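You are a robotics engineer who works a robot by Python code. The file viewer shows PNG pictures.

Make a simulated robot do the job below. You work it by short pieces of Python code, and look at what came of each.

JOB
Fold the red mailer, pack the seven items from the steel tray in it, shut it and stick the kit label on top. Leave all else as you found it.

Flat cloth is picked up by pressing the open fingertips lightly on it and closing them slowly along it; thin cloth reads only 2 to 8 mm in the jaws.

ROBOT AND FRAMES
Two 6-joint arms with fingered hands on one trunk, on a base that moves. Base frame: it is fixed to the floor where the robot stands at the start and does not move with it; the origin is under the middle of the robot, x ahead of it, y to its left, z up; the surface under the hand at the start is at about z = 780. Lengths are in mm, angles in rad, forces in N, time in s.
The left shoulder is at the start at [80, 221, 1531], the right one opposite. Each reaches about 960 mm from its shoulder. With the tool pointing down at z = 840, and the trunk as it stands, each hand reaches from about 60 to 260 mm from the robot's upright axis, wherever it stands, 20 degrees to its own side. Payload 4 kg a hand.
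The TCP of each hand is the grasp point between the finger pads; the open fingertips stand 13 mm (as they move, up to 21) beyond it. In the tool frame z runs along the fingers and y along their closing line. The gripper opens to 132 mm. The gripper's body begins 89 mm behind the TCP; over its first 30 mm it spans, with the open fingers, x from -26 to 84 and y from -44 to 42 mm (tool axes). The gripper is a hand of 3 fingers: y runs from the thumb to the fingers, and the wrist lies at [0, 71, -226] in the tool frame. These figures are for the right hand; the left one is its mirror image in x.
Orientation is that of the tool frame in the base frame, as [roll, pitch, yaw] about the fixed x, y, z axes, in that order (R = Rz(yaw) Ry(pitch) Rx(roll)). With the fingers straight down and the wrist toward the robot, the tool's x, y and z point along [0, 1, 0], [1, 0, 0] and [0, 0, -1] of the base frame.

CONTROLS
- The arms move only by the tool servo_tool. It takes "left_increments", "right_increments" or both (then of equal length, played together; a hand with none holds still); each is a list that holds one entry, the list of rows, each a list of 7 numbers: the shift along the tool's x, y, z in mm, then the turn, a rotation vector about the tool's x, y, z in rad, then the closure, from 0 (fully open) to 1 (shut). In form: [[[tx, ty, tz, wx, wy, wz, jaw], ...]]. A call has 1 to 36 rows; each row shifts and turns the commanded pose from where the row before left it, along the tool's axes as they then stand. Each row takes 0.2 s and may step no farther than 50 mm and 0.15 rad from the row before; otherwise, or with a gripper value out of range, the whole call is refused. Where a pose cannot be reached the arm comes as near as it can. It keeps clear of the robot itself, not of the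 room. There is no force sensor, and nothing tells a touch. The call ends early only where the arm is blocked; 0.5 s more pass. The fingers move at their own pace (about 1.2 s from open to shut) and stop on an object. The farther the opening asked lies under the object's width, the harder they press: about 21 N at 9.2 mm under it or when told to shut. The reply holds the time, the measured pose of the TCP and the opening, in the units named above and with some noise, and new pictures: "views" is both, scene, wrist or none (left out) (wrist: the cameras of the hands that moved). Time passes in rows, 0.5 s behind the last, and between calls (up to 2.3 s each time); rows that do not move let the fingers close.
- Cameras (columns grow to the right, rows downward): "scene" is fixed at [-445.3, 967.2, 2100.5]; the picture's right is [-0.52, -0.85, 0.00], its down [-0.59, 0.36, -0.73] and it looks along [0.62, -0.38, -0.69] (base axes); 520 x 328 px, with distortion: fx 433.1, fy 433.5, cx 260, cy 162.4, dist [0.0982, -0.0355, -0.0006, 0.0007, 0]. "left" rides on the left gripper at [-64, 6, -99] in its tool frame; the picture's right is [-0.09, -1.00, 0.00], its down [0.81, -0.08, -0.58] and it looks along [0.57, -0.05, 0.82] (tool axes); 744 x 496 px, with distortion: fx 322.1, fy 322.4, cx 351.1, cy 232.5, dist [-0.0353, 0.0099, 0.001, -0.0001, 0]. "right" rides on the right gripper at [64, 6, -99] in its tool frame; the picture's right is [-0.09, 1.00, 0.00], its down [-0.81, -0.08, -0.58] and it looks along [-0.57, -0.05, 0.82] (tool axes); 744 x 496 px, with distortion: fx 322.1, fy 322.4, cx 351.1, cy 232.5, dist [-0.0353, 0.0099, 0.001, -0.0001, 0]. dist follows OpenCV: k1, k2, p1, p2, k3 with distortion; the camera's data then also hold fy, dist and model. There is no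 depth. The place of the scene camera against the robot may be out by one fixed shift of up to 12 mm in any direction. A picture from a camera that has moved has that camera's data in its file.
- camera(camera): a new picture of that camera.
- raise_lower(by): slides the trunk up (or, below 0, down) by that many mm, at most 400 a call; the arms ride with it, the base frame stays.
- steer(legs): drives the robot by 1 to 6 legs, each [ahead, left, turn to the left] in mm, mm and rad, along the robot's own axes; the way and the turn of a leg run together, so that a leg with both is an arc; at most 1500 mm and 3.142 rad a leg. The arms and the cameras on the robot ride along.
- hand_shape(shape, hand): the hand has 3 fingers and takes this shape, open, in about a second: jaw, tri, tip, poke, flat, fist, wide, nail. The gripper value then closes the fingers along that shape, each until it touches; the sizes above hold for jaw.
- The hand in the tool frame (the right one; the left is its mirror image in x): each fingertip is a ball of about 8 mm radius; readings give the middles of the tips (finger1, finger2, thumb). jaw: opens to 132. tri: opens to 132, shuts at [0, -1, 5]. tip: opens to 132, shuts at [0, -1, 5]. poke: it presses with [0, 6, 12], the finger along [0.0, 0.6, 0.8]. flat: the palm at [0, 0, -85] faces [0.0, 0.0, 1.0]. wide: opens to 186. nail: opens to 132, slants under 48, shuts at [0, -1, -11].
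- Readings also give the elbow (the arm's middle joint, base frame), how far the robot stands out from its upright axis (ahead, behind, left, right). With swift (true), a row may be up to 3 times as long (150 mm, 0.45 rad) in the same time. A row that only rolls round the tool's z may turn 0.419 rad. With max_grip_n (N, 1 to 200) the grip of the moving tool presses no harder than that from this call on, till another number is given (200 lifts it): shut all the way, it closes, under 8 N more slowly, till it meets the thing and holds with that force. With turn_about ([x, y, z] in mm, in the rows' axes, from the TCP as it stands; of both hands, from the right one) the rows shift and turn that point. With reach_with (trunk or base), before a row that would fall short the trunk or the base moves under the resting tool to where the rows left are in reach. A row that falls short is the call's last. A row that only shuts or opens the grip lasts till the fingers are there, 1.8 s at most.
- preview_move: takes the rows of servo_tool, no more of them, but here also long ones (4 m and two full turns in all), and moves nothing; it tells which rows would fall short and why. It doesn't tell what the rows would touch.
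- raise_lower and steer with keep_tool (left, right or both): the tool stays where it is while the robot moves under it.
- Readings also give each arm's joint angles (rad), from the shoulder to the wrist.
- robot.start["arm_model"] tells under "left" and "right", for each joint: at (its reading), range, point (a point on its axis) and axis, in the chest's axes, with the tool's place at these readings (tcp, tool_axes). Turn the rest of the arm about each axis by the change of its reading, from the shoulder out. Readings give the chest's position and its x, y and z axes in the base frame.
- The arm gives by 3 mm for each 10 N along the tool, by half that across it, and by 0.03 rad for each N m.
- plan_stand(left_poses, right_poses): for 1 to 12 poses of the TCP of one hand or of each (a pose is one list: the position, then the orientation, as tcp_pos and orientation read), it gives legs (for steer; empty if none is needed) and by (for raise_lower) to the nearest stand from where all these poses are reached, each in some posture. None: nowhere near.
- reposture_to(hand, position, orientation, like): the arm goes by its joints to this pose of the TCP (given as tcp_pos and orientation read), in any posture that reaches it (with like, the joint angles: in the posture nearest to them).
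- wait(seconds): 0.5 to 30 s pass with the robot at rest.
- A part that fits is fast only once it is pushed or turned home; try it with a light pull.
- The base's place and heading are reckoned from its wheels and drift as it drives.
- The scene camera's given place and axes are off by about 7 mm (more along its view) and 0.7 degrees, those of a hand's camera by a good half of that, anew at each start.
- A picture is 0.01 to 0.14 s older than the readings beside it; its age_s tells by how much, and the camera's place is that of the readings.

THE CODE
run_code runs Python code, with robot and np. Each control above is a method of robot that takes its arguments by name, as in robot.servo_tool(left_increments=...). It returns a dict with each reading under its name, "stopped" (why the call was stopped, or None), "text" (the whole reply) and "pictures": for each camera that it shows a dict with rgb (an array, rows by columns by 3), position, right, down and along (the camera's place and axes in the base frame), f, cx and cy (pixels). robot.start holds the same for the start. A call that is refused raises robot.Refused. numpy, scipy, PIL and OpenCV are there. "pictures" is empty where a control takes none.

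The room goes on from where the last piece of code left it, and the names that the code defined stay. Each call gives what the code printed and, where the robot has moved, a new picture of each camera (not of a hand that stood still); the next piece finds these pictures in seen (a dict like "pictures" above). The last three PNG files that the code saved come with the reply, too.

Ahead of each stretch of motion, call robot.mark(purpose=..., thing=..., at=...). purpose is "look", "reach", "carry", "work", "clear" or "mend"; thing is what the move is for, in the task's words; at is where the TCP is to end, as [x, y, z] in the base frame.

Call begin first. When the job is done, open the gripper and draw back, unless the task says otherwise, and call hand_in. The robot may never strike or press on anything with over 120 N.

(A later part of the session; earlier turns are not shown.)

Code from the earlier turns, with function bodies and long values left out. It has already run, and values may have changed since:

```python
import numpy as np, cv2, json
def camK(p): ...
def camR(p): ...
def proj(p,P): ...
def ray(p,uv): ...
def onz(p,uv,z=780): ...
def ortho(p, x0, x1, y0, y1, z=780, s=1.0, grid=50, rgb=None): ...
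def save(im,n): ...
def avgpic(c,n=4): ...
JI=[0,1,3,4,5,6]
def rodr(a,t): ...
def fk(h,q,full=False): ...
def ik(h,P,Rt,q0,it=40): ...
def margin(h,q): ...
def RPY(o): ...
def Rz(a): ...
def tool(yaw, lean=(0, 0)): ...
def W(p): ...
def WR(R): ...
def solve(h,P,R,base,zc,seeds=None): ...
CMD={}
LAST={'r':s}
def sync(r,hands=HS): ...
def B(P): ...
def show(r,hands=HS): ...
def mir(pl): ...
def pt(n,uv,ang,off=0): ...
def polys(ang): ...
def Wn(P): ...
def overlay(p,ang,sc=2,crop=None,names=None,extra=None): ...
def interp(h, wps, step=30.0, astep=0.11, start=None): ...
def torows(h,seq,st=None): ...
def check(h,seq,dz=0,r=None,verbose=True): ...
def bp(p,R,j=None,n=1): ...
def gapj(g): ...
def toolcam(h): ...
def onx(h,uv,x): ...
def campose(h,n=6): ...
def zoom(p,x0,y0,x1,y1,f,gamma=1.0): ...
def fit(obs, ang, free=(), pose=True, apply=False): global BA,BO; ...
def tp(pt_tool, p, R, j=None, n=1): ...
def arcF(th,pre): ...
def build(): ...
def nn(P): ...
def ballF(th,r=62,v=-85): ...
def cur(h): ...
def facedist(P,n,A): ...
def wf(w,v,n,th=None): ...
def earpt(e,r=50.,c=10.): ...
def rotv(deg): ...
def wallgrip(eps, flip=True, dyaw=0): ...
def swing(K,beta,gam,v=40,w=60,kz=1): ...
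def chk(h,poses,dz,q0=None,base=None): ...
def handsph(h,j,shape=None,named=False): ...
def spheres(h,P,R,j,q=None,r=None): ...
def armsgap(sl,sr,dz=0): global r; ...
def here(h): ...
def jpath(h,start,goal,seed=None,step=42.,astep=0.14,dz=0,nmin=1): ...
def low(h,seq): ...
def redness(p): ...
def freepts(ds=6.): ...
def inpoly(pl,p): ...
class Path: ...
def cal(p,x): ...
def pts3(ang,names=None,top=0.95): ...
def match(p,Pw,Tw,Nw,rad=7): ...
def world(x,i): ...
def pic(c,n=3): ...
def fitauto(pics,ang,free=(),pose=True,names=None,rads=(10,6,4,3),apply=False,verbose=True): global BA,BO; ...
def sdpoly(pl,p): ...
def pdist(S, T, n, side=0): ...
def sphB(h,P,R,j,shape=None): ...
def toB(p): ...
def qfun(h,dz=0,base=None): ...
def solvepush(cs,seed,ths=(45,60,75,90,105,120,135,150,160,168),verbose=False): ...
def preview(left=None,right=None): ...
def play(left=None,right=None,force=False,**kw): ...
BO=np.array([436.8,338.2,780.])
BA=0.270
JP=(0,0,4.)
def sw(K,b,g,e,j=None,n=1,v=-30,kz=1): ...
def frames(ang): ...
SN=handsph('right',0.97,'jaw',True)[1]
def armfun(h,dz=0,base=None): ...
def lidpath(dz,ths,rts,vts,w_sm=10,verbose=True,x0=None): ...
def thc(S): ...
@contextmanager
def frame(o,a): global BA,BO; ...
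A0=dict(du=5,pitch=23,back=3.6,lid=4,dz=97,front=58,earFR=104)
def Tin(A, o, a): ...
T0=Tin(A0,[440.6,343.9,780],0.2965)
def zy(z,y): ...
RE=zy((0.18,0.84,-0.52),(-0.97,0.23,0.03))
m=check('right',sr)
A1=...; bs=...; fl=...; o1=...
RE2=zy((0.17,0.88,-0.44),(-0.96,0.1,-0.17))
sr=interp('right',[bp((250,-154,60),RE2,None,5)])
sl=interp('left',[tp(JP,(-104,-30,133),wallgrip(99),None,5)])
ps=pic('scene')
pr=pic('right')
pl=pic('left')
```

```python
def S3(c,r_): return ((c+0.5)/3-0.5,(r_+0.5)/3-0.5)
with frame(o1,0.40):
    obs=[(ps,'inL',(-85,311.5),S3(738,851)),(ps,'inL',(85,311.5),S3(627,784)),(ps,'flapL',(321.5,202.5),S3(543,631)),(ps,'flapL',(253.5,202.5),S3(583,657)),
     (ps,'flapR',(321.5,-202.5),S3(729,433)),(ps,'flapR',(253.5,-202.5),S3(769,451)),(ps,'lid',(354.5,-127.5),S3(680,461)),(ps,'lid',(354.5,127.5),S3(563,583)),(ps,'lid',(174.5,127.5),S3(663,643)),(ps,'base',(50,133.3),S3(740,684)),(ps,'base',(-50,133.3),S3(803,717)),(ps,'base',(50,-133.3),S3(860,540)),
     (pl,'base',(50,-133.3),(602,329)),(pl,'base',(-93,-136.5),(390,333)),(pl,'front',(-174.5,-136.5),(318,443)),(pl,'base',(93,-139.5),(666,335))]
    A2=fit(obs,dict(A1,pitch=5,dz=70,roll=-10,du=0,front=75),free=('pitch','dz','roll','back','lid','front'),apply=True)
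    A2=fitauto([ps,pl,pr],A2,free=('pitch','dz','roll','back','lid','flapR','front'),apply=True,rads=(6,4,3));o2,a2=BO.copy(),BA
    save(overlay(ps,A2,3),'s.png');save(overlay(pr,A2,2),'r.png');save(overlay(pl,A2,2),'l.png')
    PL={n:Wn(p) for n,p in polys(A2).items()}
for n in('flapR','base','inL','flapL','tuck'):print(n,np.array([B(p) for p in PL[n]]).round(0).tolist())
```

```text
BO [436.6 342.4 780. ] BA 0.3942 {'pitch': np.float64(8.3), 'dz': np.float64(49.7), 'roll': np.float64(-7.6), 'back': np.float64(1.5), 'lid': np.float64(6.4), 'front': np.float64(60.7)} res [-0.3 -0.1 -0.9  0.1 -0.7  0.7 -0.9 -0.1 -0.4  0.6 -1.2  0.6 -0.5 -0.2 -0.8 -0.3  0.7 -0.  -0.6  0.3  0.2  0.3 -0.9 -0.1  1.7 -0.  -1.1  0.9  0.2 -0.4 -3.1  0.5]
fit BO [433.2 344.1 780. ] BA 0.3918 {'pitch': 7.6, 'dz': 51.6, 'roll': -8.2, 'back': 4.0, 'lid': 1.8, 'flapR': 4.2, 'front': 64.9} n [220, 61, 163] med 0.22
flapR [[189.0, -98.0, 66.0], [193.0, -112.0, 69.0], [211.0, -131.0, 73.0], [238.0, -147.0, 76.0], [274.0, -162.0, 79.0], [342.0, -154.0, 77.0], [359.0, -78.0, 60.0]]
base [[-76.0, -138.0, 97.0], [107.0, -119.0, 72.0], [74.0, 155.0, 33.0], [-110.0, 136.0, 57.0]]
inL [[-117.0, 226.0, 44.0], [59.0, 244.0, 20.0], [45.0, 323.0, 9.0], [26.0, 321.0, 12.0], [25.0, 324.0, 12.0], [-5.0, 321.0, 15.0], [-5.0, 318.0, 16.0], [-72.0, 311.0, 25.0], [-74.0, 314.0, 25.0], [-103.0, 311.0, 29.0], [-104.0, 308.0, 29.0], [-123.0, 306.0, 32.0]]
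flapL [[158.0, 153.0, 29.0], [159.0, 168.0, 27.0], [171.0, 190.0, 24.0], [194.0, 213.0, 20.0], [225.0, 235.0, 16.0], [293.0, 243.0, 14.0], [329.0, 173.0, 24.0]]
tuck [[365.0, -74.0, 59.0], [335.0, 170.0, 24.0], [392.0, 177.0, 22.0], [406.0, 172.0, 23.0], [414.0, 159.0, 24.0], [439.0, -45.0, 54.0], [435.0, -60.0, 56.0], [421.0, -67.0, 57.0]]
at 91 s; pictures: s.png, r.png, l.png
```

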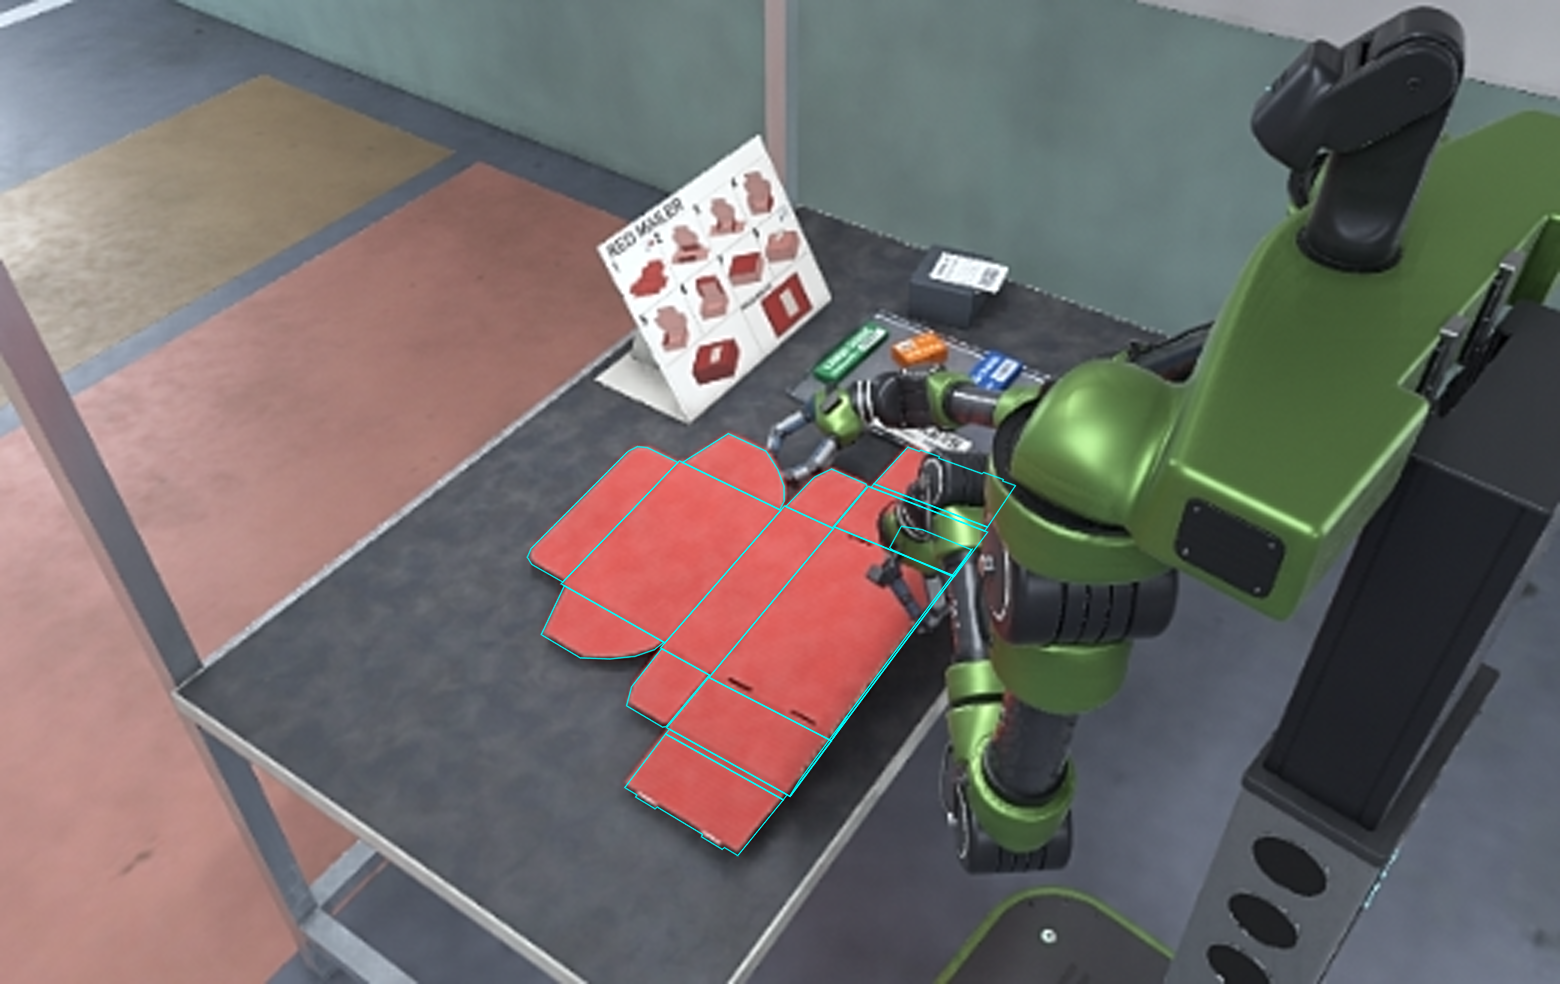

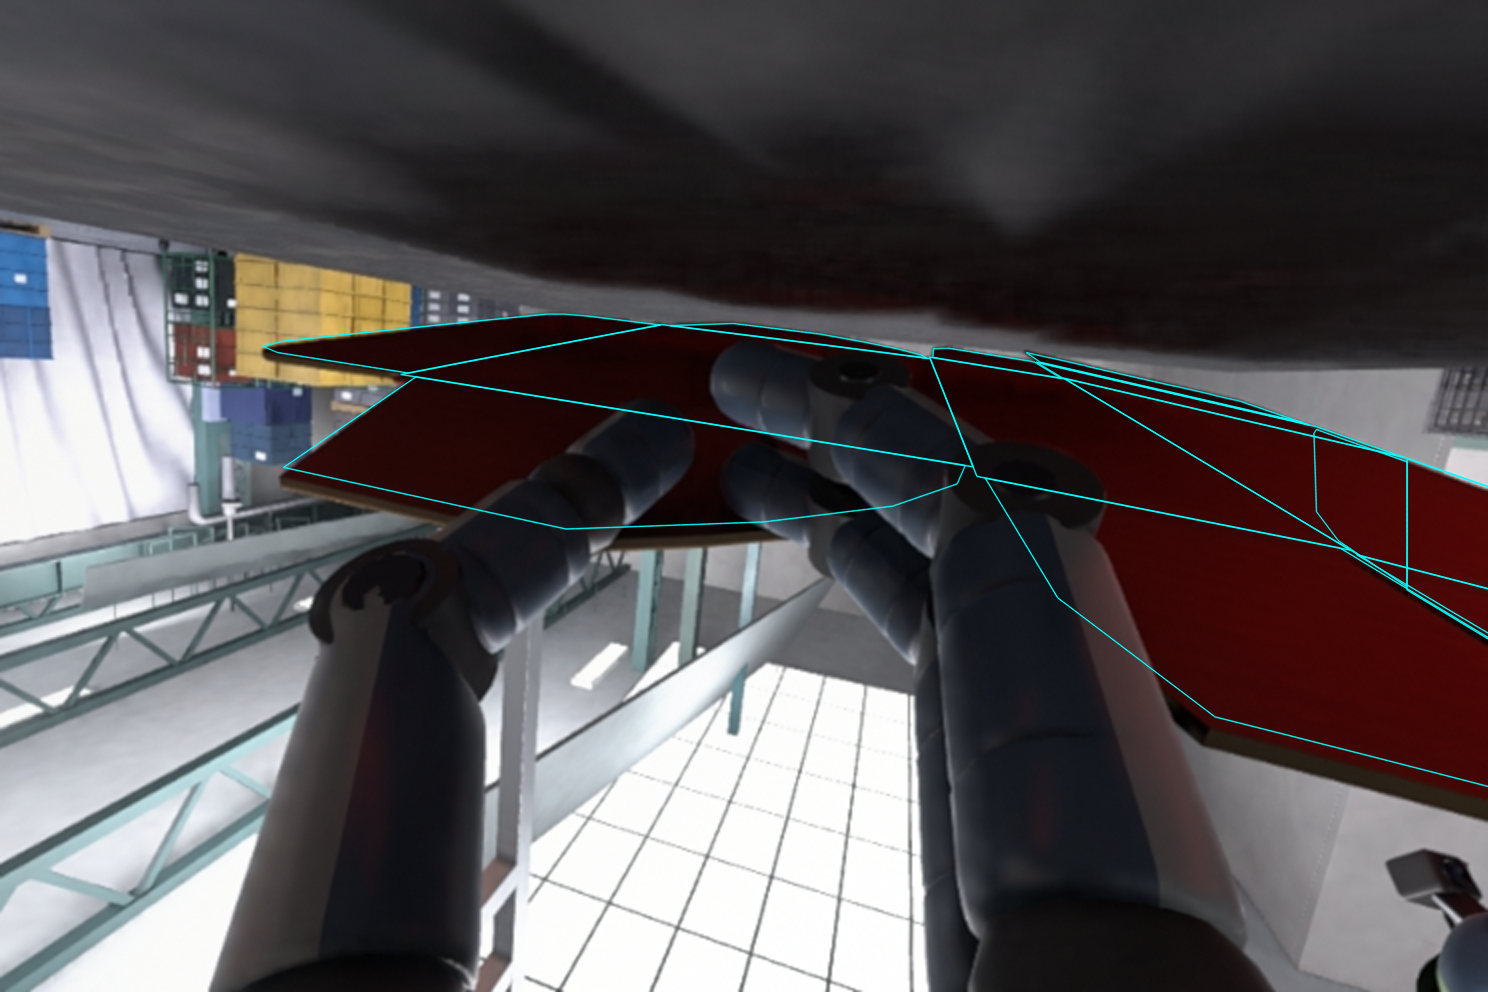

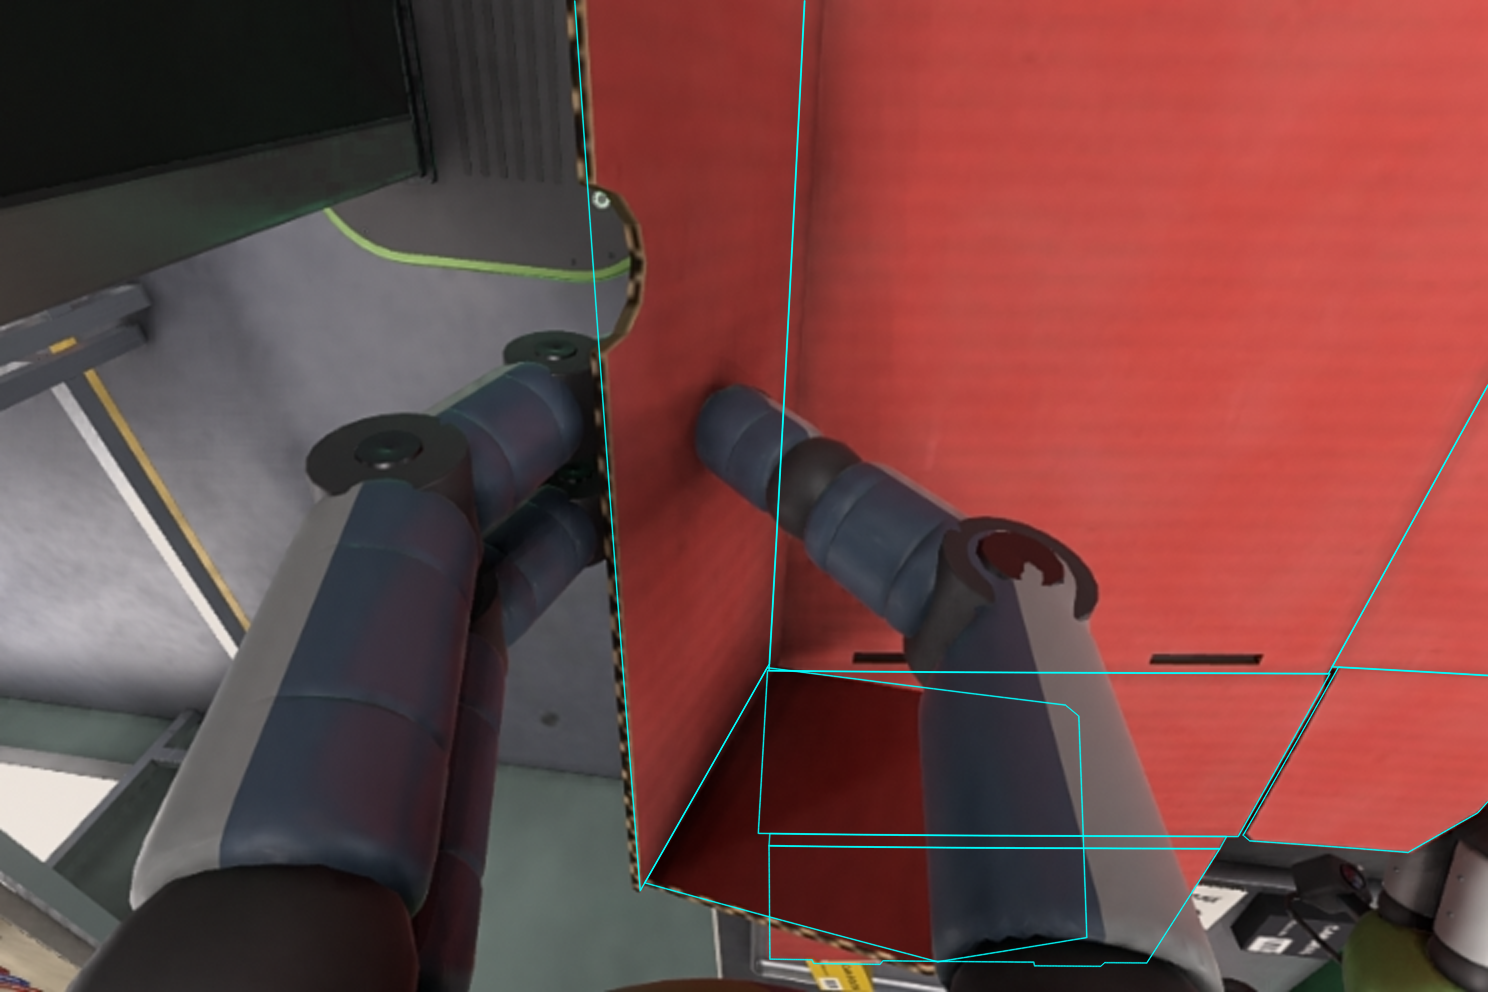

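```python
robot.mark(purpose='carry',thing='red mailer',at=W((-104,-30,58)).tolist())
r=robot.raise_lower(by=-79,keep_tool='right');print(r['text'][:300]);sync(r);show(r)
ps=pic('scene');pr=pic('right');pl=pic('left')
save(cv2.resize(ps['rgb'],None,fx=3,fy=3,interpolation=cv2.INTER_CUBIC),'s.png')
```

```text
time_s: 92.6
left_tcp_pos: [344.7, 282.9, 838.5]
left_orientation: [2.996, 0.001, -1.295]
left_finger_gap: 0.0
left_shape: jaw
left_fingertips: [[-12.1, 9.0, 4.9], [11.8, 6.2, 5.6], [0.2, -7.3, 3.0]]
left_joint angles: [-0.785, -0.03, 0.0, 2.093, -0.372, -1.635, -2.491]
left_elbow: [21.7, 422.1, 943
t 92.6 stopped None chest [-7.3, 198.6, 1319.9] base [-11.1, 193.4, 0.304]
left box [-103.5  -28.7   58.5] err [0. 0. 0.] rerr [0. 0. 0.] gap 0.0 marg [1.08 1.12 0.47 2.49 0.37 0.51]
   tips tool [[-12.1, 9.0, 4.9], [11.8, 6.2, 5.6], [0.2, -7.3, 3.0]] box [[-113.2, -16.7, 55.0], [-110.4, -40.6, 53.8], [-96.7, -28.9, 54.5]]
right box [ 249.5 -153.3   61.1] err [0. 0. 0.] rerr [0. 0. 0.] gap 2.9 marg [1.62 1.6  1.   1.5  1.13 0.24]
   tips tool [[11.4, 11.1, 6.3], [-11.4, 10.3, 6.0], [0.5, -11.2, 4.0]] box [[241.0, -151.8, 46.3], [239.2, -141.7, 66.7], [261.3, -151.2, 60.9]]
at 93 s; pictures: scene, left, s.png
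```

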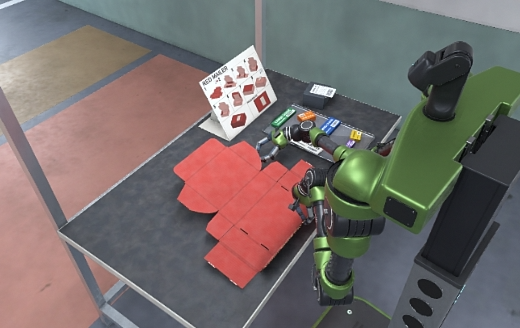

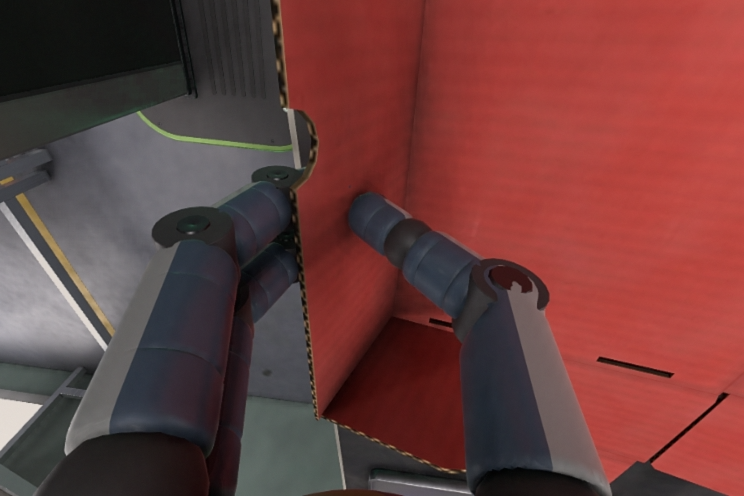

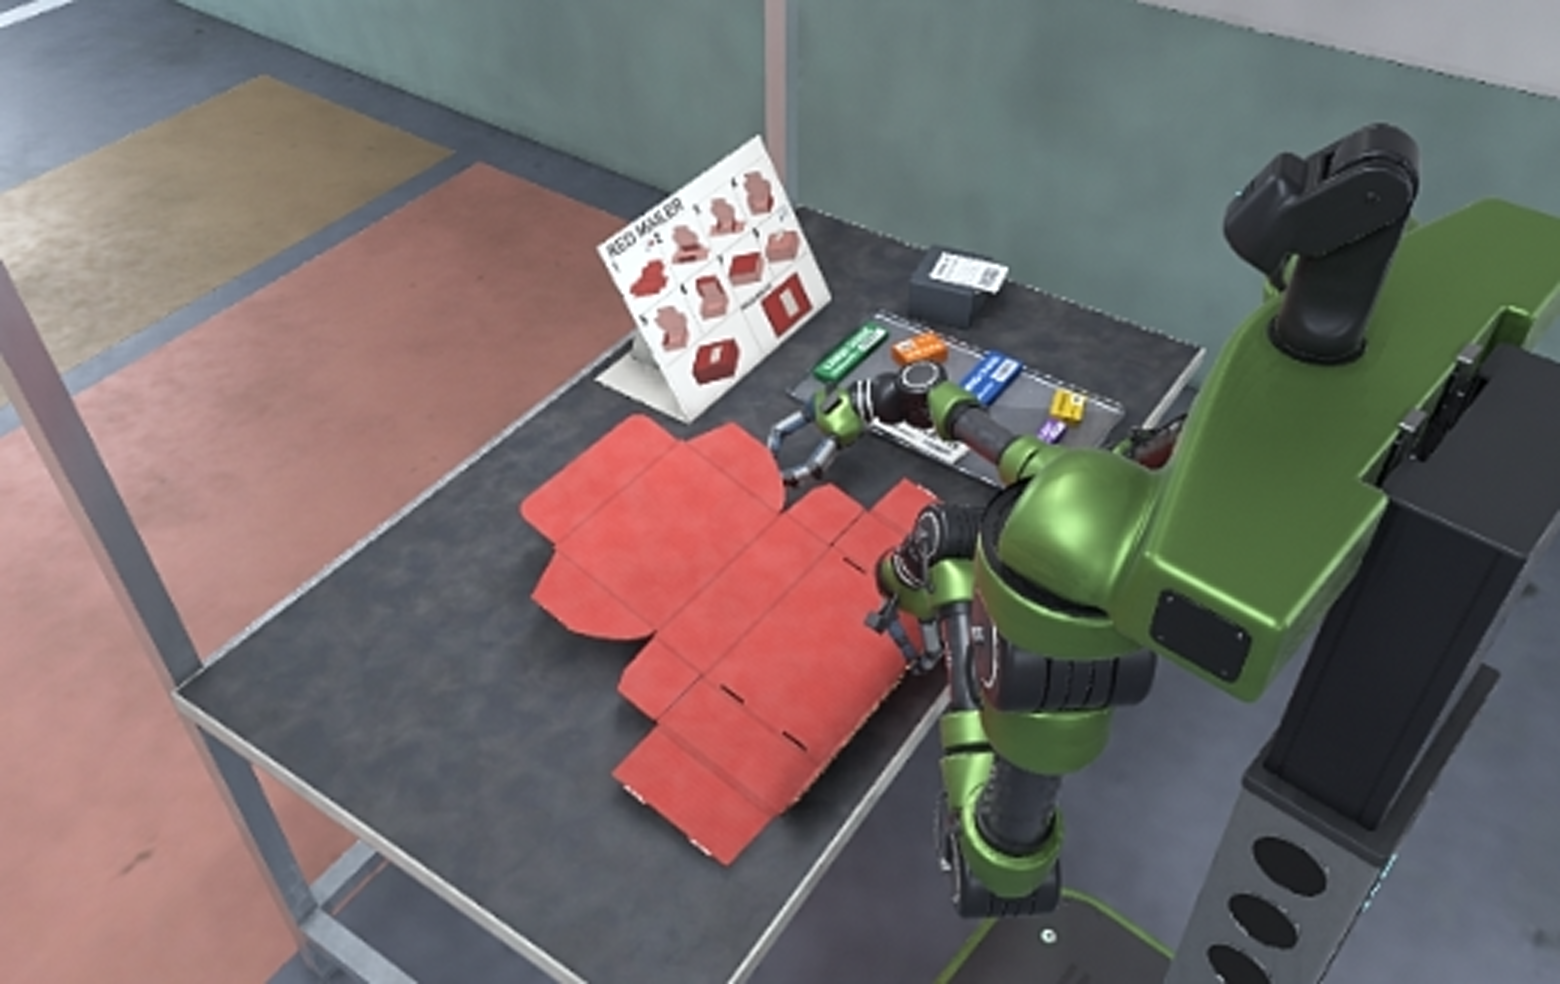

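```python
with frame(o2,a2):
    obs=[(ps,'inL',(-85,311.5),S3(727,865)),(ps,'inL',(85,311.5),S3(612,775)),(ps,'flapL',(321.5,202.5),S3(531,597)),(ps,'flapL',(253.5,202.5),S3(566,630)),
     (ps,'flapR',(321.5,-202.5),S3(730,422)),(ps,'flapR',(253.5,-202.5),S3(769,448)),(ps,'lid',(354.5,-127.5),S3(684,441)),(ps,'lid',(354.5,127.5),S3(555,547)),(ps,'lid',(174.5,127.5),S3(654,636)),(ps,'base',(50,133.3),S3(733,694)),(ps,'base',(-50,133.3),S3(794,741)),(ps,'base',(50,-133.3),S3(854,565)),
     (pl,'base',(50,-133.3),(635,367)),(pl,'base',(-93,-136.5),(392,317)),(pl,'front',(-174.5,-136.5),(318,417)),(pl,'base',(93,-139.5),(725,395))]
    A3=fit(obs,dict(A2,pitch=-8,dz=30,roll=0,du=0,front=65),free=('pitch','dz','roll','back','lid','front'),apply=True)
    A3=fitauto([ps,pl,pr],A3,free=('pitch','dz','roll','back','lid','flapR','front'),apply=True,rads=(6,4,3));o3,a3=BO.copy(),BA
    save(overlay(ps,A3,3),'s.png');save(overlay(pr,A3,2),'r.png');save(overlay(pl,A3,2),'l.png')
    PL={n:Wn(p) for n,p in polys(A3).items()}
for n in('flapR','base','earBR'):print(n,np.array([B(p) for p in PL[n]]).round(0).tolist())
```

```text
BO [436.5 351.6 780. ] BA 0.3805 {'pitch': np.float64(-9.7), 'dz': np.float64(36.1), 'roll': np.float64(-0.7), 'back': np.float64(-3.1), 'lid': np.float64(12.3), 'front': np.float64(74.3)} res [ 0.   0.9  0.1  0.5 -0.4 -0.   1.3  0.6  0.2  0.2 -0.8  1.3 -1.6 -0.8 -0.8 -0.6  0.9 -0.4 -0.7 -0.4  0.6 -0.1 -0.5 -0.4  2.   0.5  0.3 -1.4 -0.2  0.3 -2.7  0.1]
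fit BO [434.9 353.4 780. ] BA 0.3694 {'pitch': -9.5, 'dz': 36.5, 'roll': -1.1, 'back': 1.7, 'lid': 4.5, 'flapR': 7.2, 'front': 76.7} n [263, 56, 114] med 0.28
flapR [[189.0, -94.0, 56.0], [193.0, -109.0, 59.0], [208.0, -128.0, 66.0], [234.0, -145.0, 76.0], [267.0, -160.0, 88.0], [332.0, -154.0, 106.0], [354.0, -77.0, 103.0]]
base [[-74.0, -133.0, 9.0], [109.0, -114.0, 40.0], [81.0, 163.0, 35.0], [-102.0, 144.0, 4.0]]
earBR [[110.0, -111.0, 41.0], [119.0, -196.0, 42.0], [122.0, -199.0, 43.0], [179.0, -193.0, 54.0], [189.0, -167.0, 56.0], [186.0, -103.0, 56.0]]
at 93 s; pictures: s.png, r.png, l.png
```

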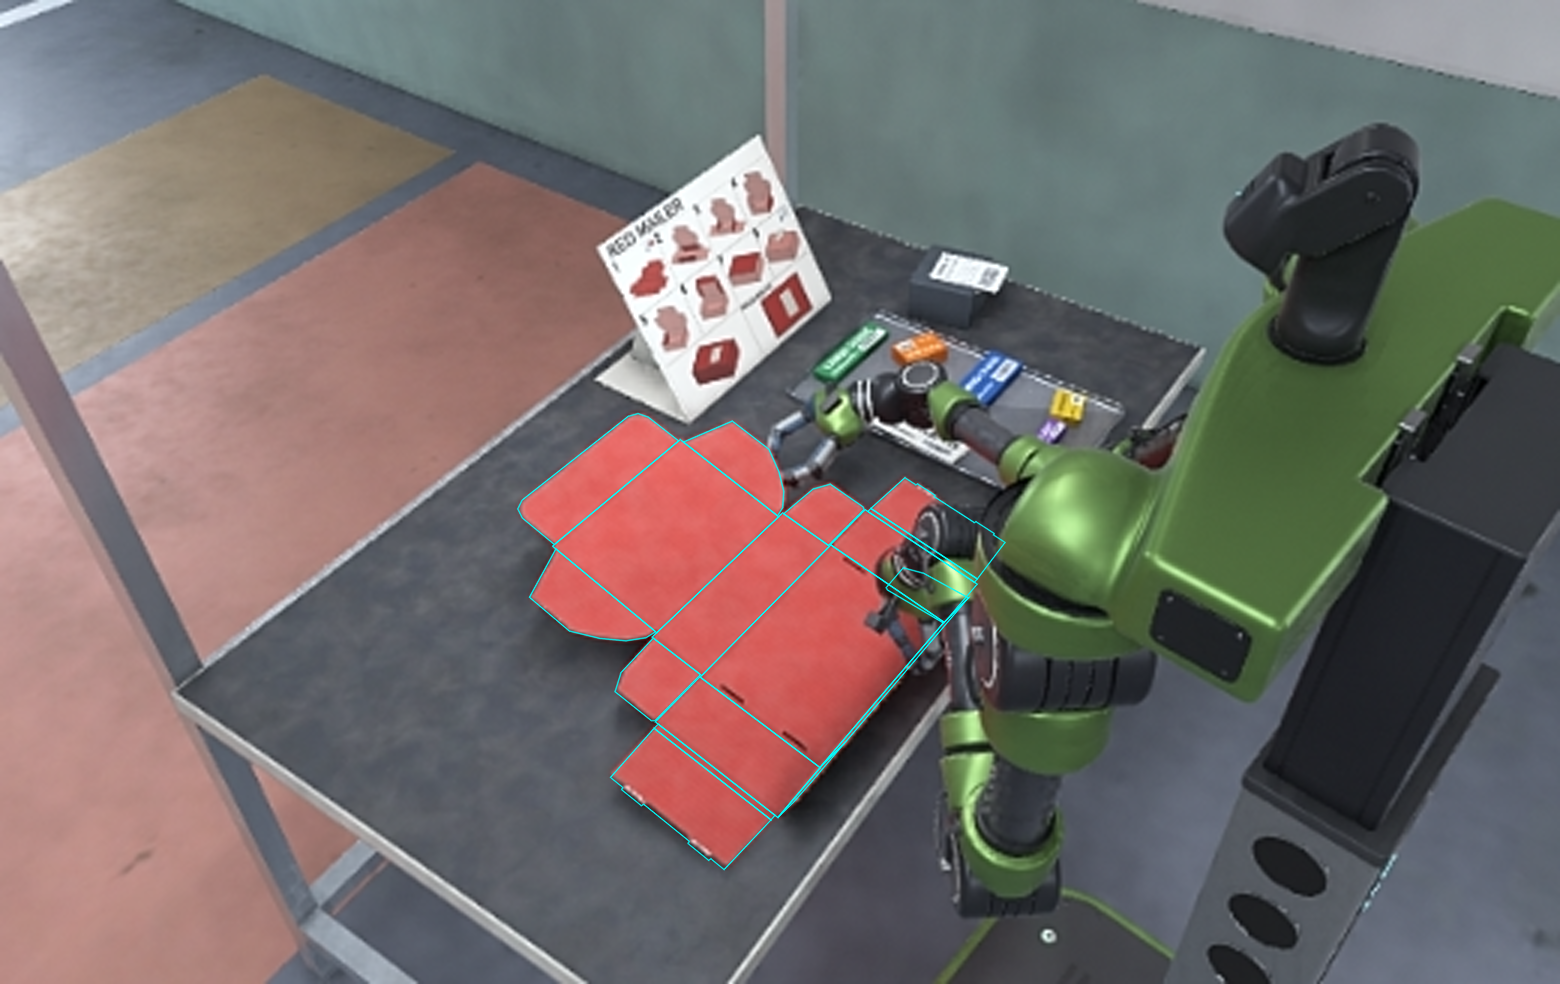

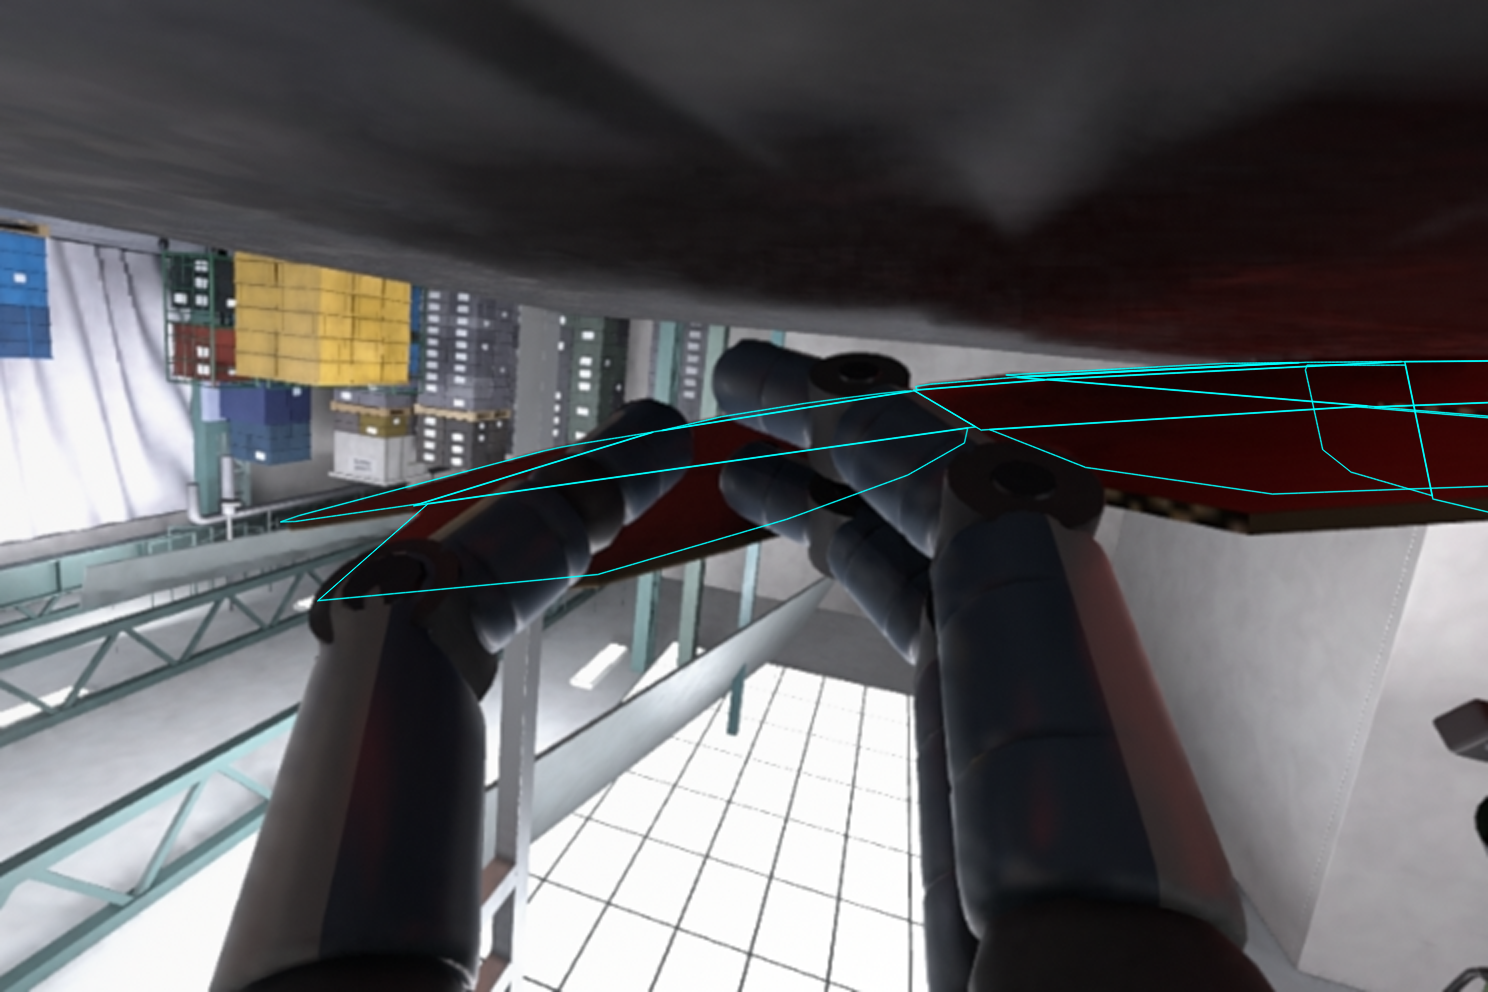

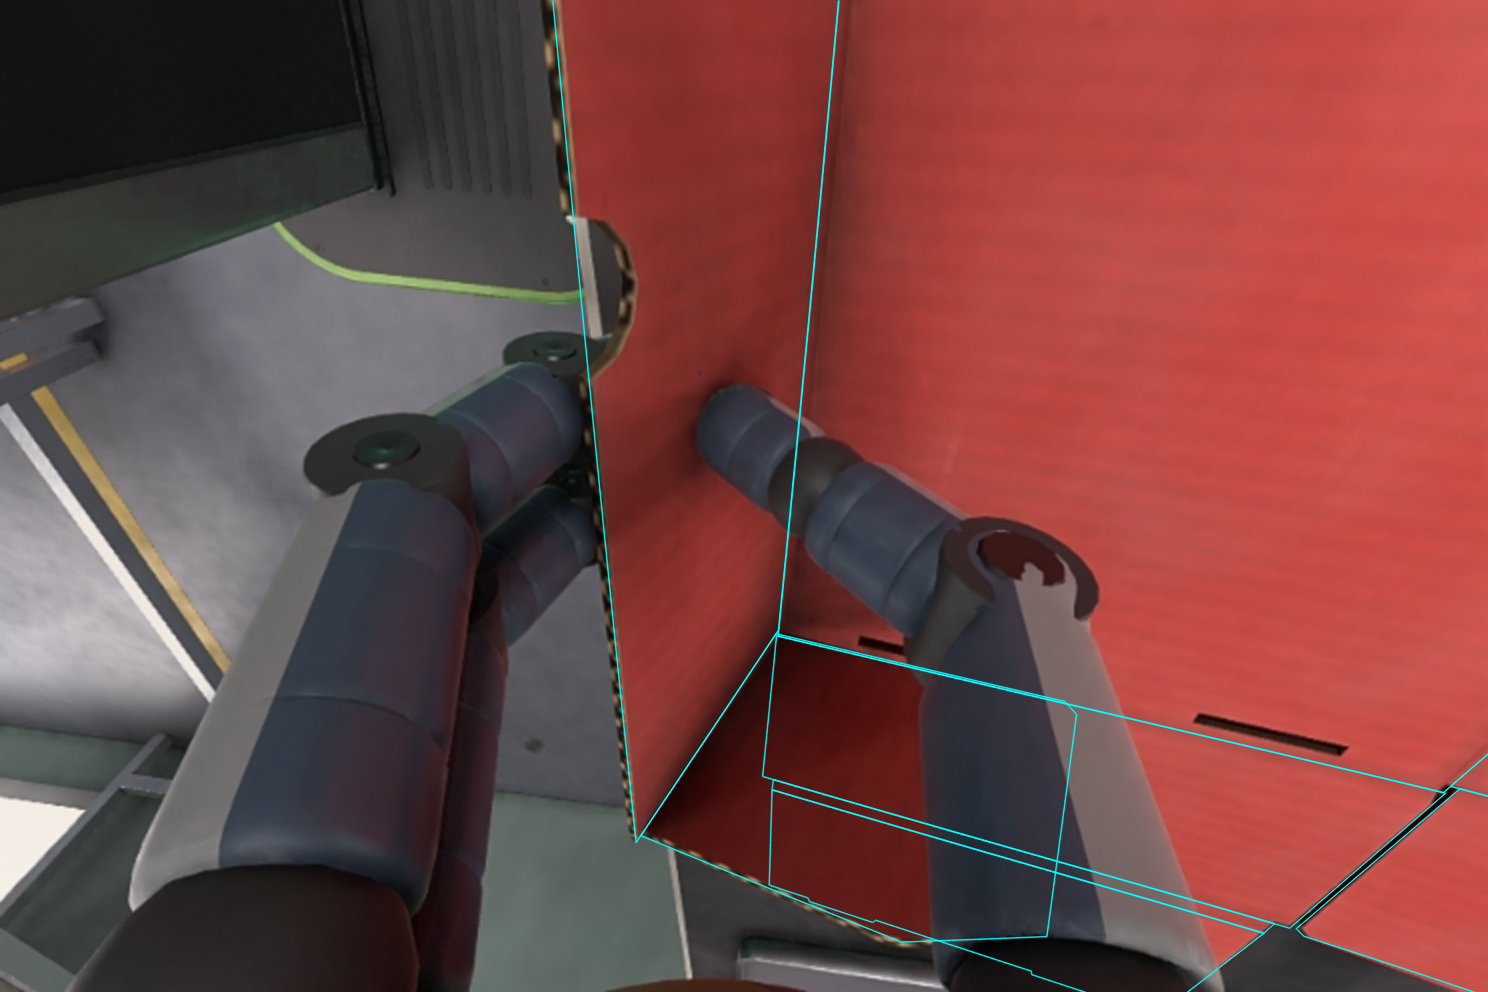

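```python
LC=CMD['left']
BA=0.372;BO=np.array([435.3,352.9,780])+2.5*np.array([np.cos(BA),np.sin(BA),0])
r=LAST['r'];show(r);print(cur('right')[1].round(2),cur('left')[1].round(2))
f,inv=armfun('right',0)
def pitchc(S):
    # pitch at which a rigid blank, hinged on its front edge, rests on the hand
    for a in np.arange(25,5,-0.25):
        A=dict(pitch=-a,dz=186*np.sin(np.radians(a)),du=-186*(1-np.cos(np.radians(a))),flapR=6);T=frames(A)
        for n in('flapR','lid','earBR','back'):
            d=pdist(S,T,n,-1)
            if d.min()<0: return a,SN[d.argmin()],n,S[d.argmin(),:3].round(0).tolist()
P0,R0=cur('right');print(pitchc(sphB('right',P0,R0,0.97)))
q=r['right_joint angles']
for P,R in [((238,-188,72),zy((0.10,0.95,-0.28),(-0.95,0.02,-0.28))),((250,-165,74),zy((0.10,0.96,-0.25),(-0.95,0.02,-0.30))),((255,-140,74),zy((0.10,0.96,-0.25),(-0.95,0.02,-0.30))),((255,-140,80),zy((0.05,0.98,-0.18),(-0.92,0.0,-0.38))),((255,-140,74),zy((0.2,0.96,-0.2),(-0.92,0.1,-0.38)))]:
    P=np.array(P,float);q,e=inv(P,R,q);S=sphB('right',P,R,0.97);lo=S[:,2]-S[:,3]
    print(P,'e %.3f'%e,q.round(2),'low %.0f %s wrist %.0f'%(lo.min(),SN[lo.argmin()],lo[31]),pitchc(S),thc(S))
```

```text
t 92.6 stopped None chest [-7.3, 198.6, 1319.9] base [-11.1, 193.4, 0.304]
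left box [-112.3  -32.3   58.5] err [0. 0. 0.] rerr [0. 0. 0.] gap 0.0 marg [1.08 1.12 0.47 2.49 0.37 0.51]
   tips tool [[-12.1, 9.0, 4.9], [11.8, 6.2, 5.6], [0.2, -7.3, 3.0]] box [[-120.8, -19.3, 55.0], [-120.4, -43.4, 53.8], [-105.6, -33.1, 54.5]]
right box [ 226.2 -192.2   61.1] err [0. 0. 0.] rerr [0. 0. 0.] gap 2.9 marg [1.62 1.6  1.   1.5  1.13 0.24]
   tips tool [[11.4, 11.1, 6.3], [-11.4, 10.3, 6.0], [0.5, -11.2, 4.0]] box [[217.9, -189.8, 46.3], [217.1, -179.6, 66.7], [238.1, -191.2, 60.9]]
[[ 0.06 -0.96  0.26]
 [-0.47  0.2   0.86]
 [-0.88 -0.18 -0.44]] [[-0.1  -0.98 -0.14]
 [-1.    0.09  0.01]
 [-0.    0.15 -0.99]]
(np.float64(13.5), 'f201', 'flapR', [209.0, -186.0, 70.0])
[ 238. -188.   72.] e 0.029 [ 0.27  0.81  0.    0.3   1.74 -1.16  2.24] low 21 cam wrist 60 (np.float64(14.75), 'f201', 'flapR', [219.0, -187.0, 79.0]) (np.float64(37.9), 'f210', 'flapR', 142, -195)
[ 250. -165.   74.] e 0.196 [ 0.23  0.73  0.    0.46  1.77 -1.12  2.3 ] low 19 cam wrist 53 (np.float64(16.0), 'f212', 'flapR', [212.0, -191.0, 83.0]) (np.float64(41.1), 'f220', 'flapR', 140, -200)
[ 255. -140.   74.] e 0.045 [ 0.18  0.97  0.    0.03  1.91 -1.16  2.01] low 19 cam wrist 53 (np.float64(17.25), 'f221', 'flapR', [213.0, -190.0, 89.0]) (np.float64(42.5), 'f222', 'flapR', 153, -204)
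[ 255. -140.   80.] e 0.132 [ 0.19  0.92  0.    0.03  1.94 -1.27  2.02] low 18 cam wrist 38 (np.float64(17.0), 'f221', 'flapR', [216.0, -193.0, 88.0]) (np.float64(41.0), 'f221', 'flapR', 150, -193)
[ 255. -140.   74.] e 0.023 [ 0.18  0.89  0.    0.03  2.04 -1.16  1.93] low 15 cam wrist 36 (np.float64(16.75), 'f221', 'flapR', [208.0, -186.0, 83.0]) (np.float64(42.1), 'f222', 'flapR', 144, -201)
at 93 s; pictures: none, as the robot has not moved
```

```python
for R in (zy((0.24,0.90,-0.35),(-0.96,0.18,-0.2)),zy((0.2,0.93,-0.3),(-0.97,0.16,-0.14)),zy((0.15,0.94,-0.3),(-0.98,0.12,-0.1))):
    q=r['right_joint angles']
    for P in [(230,-185,64),(240,-160,62),(243,-138,60)]:
        P=np.array(P,float);q,e=inv(P,R,q);S=sphB('right',P,R,0.97);lo=S[:,2]-S[:,3]
        print(P,'e %.3f'%e,q.round(2),'low %.0f %s wrist %.0f'%(lo.min(),SN[lo.argmin()],lo[31]),pitchc(S),thc(S))
    print()
RF=zy((0.2,0.93,-0.3),(-0.97,0.16,-0.14))
x0=inv(np.array([243,-138,60.]),RF,r['right_joint angles'])[0][JI]
o=lidpath(0,[50,62,75,90,110,130,145,156],[168,165,160,150,140,135,130,125],[-130,-120,-112,-108,-105,-100,-100,-100],w_sm=20,x0=x0)
```

```text
[ 230. -185.   64.] e 0.000 [ 0.25  0.51  0.    0.86  1.54 -0.92  2.61] low 21 cam wrist 73 (np.float64(14.25), 'f210', 'flapR', [203.0, -187.0, 74.0]) (np.float64(39.7), 'f211', 'flapR', 128, -195)
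[ 240. -160.   62.] e 0.000 [ 0.2   0.53  0.    0.83  1.56 -0.88  2.59] low 19 cam wrist 71 (np.float64(16.0), 'f212', 'flapR', [199.0, -178.0, 77.0]) (np.float64(45.1), 'f220', 'flapR', 126, -186)
[ 243. -138.   60.] e 0.000 [ 0.16  0.52  0.    0.84  1.57 -0.84  2.59] low 17 cam wrist 69 (np.float64(17.75), 'f221', 'flapR', [195.0, -178.0, 84.0]) (np.float64(47.4), 'f222', 'flapR', 135, -192)

[ 230. -185.   64.] e 0.000 [ 0.25  0.57  0.    0.74  1.57 -0.97  2.62] low 14 cam wrist 66 (np.float64(14.25), 'f210', 'flapR', [204.0, -188.0, 76.0]) (np.float64(39.1), 'f211', 'flapR', 129, -196)
[ 240. -160.   62.] e 0.000 [ 0.21  0.59  0.    0.71  1.6  -0.92  2.59] low 12 cam wrist 64 (np.float64(16.0), 'f212', 'flapR', [200.0, -180.0, 78.0]) (np.float64(44.6), 'f220', 'flapR', 128, -188)
[ 243. -138.   60.] e 0.000 [ 0.17  0.58  0.    0.72  1.61 -0.89  2.59] low 10 cam wrist 62 (np.float64(17.5), 'f221', 'flapR', [197.0, -180.0, 83.0]) (np.float64(45.9), 'f222', 'flapR', 136, -195)

[ 230. -185.   64.] e 0.000 [ 0.26  0.63  0.    0.66  1.55 -1.01  2.62] low 14 cam wrist 69 (np.float64(14.5), 'f210', 'flapR', [205.0, -189.0, 76.0]) (np.float64(38.8), 'f211', 'flapR', 131, -198)
[ 240. -160.   62.] e 0.000 [ 0.21  0.64  0.    0.62  1.58 -0.96  2.6 ] low 12 cam wrist 67 (np.float64(16.25), 'f212', 'flapR', [202.0, -181.0, 79.0]) (np.float64(44.4), 'f220', 'flapR', 130, -190)
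[ 243. -138.   60.] e 0.000 [ 0.17  0.63  0.    0.63  1.59 -0.93  2.6 ] low 10 cam wrist 65 (np.float64(17.5), 'f221', 'flapR', [200.0, -182.0, 85.0]) (np.float64(45.2), 'f222', 'flapR', 139, -197)

50 [ 246. -134.   89.] z [ 0.16  0.97 -0.16] y [-0.99  0.15 -0.07] r 165 n -62 f222 cost 51 q [ 0.17  0.64  0.62  1.7  -0.96  2.65]
62 [ 219. -124.  123.] z [ 0.02  1.   -0.08] y [-0.99  0.01 -0.13] r 167 n -55 f220 cost 36 q [ 0.18  0.65  0.63  1.74 -1.14  2.66]
75 [ 180. -116.  144.] z [-0.16  0.99 -0.04] y [-0.97 -0.17 -0.19] r 161 n -47 f220 cost 24 q [ 0.18  0.66  0.64  1.74 -1.34  2.67]
90 [ 131. -112.  149.] z [-0.35  0.94 -0.  ] y [-0.92 -0.34 -0.22] r 148 n -36 f220 cost 14 q [ 0.18  0.64  0.66  1.73 -1.53  2.69]
110 [  77. -109.  137.] z [-0.5   0.87  0.05] y [-0.85 -0.48 -0.21] r 134 n -29 f120 cost 8 q [ 0.17  0.59  0.67  1.71 -1.68  2.72]
130 [  35. -104.  120.] z [-0.6   0.8   0.07] y [-0.79 -0.58 -0.18] r 130 n -30 f120 cost 4 q [ 0.15  0.55  0.68  1.68 -1.78  2.73]
145 [  14. -103.   93.] z [-0.62  0.78 -0.07] y [-0.74 -0.61 -0.26] r 120 n -28 f120 cost 9 q [ 0.15  0.49  0.78  1.62 -1.81  2.61]
156 [   4. -103.   70.] z [-0.61  0.76 -0.23] y [-0.69 -0.65 -0.31] r 112 n -25 f110 cost 9 q [ 0.15  0.44  0.89  1.54 -1.82  2.51]
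at 93 s; pictures: none, as the robot has not moved
```

```python
RF=zy((0.24,0.90,-0.35),(-0.96,0.18,-0.2))
Pl,Rl=cur('left')
sl=interp('left',[bp(Pl+[0,0,-11],Rl,None,2)])
sr=here('right')*2+interp('right',[bp((231,-186,63),RF,None,2),bp((253,-134,60),RF,None,5)])
robot.mark(purpose='work',thing='lid and back wall of the red mailer',at=sr[-1][0].tolist())
r=play(sl,sr)
ps=pic('scene');pr=pic('right');pl=pic('left')
with frame(BO,BA):
    A4=fitauto([ps,pl],dict(A3,pitch=-13,dz=42,roll=0,du=-5,front=80),free=('pitch','dz','roll','back','lid','flapR','front'),apply=True);o4,a4=BO.copy(),BA
    save(overlay(ps,A4,3),'s.png');save(overlay(pr,A4,2),'r.png')
    PL={n:Wn(p) for n,p in polys(A4).items()}
for n in('flapR','base'):print(n,np.array([B(p) for p in PL[n]]).round(0).tolist())
```

```text
left rows 2 min margin 0.39 at 0 end 0.41 q [-0.78 -0.03  0.    2.06 -0.36 -1.6  -2.48]
right rows 9 min margin 0.25 at 0 end 0.44 q [ 0.15  0.56  0.    0.78  1.59 -0.83  2.56]
t 95.0 stopped None chest [-8.5, 197.4, 1321.0] base [-11.1, 193.4, 0.304]
left box [-111.4  -32.4   52.1] err [ 0.9 -0.1  4.6] rerr [-0.002 -0.009  0.004] gap 0.6 marg [1.08 1.11 0.49 2.49 0.4  0.52]
   tips tool [[-12.3, 10.0, 5.2], [12.6, 8.7, 5.7], [0.3, -5.5, 2.3]] box [[-120.9, -19.2, 48.3], [-122.0, -44.1, 47.7], [-106.4, -33.2, 49.1]]
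right box [ 252.8 -136.7   58. ] err [-0.2 -2.7 -2. ] rerr [0.001 0.001 0.001] gap 2.9 marg [1.72 1.61 0.75 1.27 1.18 0.44]
   tips tool [[11.4, 11.1, 6.3], [-11.9, 9.9, 4.8], [0.5, -11.2, 4.0]] box [[244.9, -133.4, 43.1], [243.0, -126.0, 65.2], [264.6, -135.3, 58.4]]
fit BO [438.8 356.1 780. ] BA 0.3811 {'pitch': -15.0, 'dz': 48.3, 'roll': -0.5, 'back': 4.0, 'lid': -0.0, 'flapR': 8.9, 'front': 76.4} n [253, 42] med 0.27
flapR [[170.0, -124.0, 78.0], [172.0, -139.0, 81.0], [186.0, -159.0, 89.0], [208.0, -179.0, 100.0], [240.0, -197.0, 114.0], [304.0, -196.0, 136.0], [333.0, -122.0, 134.0]]
base [[-88.0, -139.0, 3.0], [91.0, -137.0, 51.0], [89.0, 142.0, 48.0], [-91.0, 140.0, -0.0]]
at 95 s; pictures: scene, right, left, s.png, r.png
```

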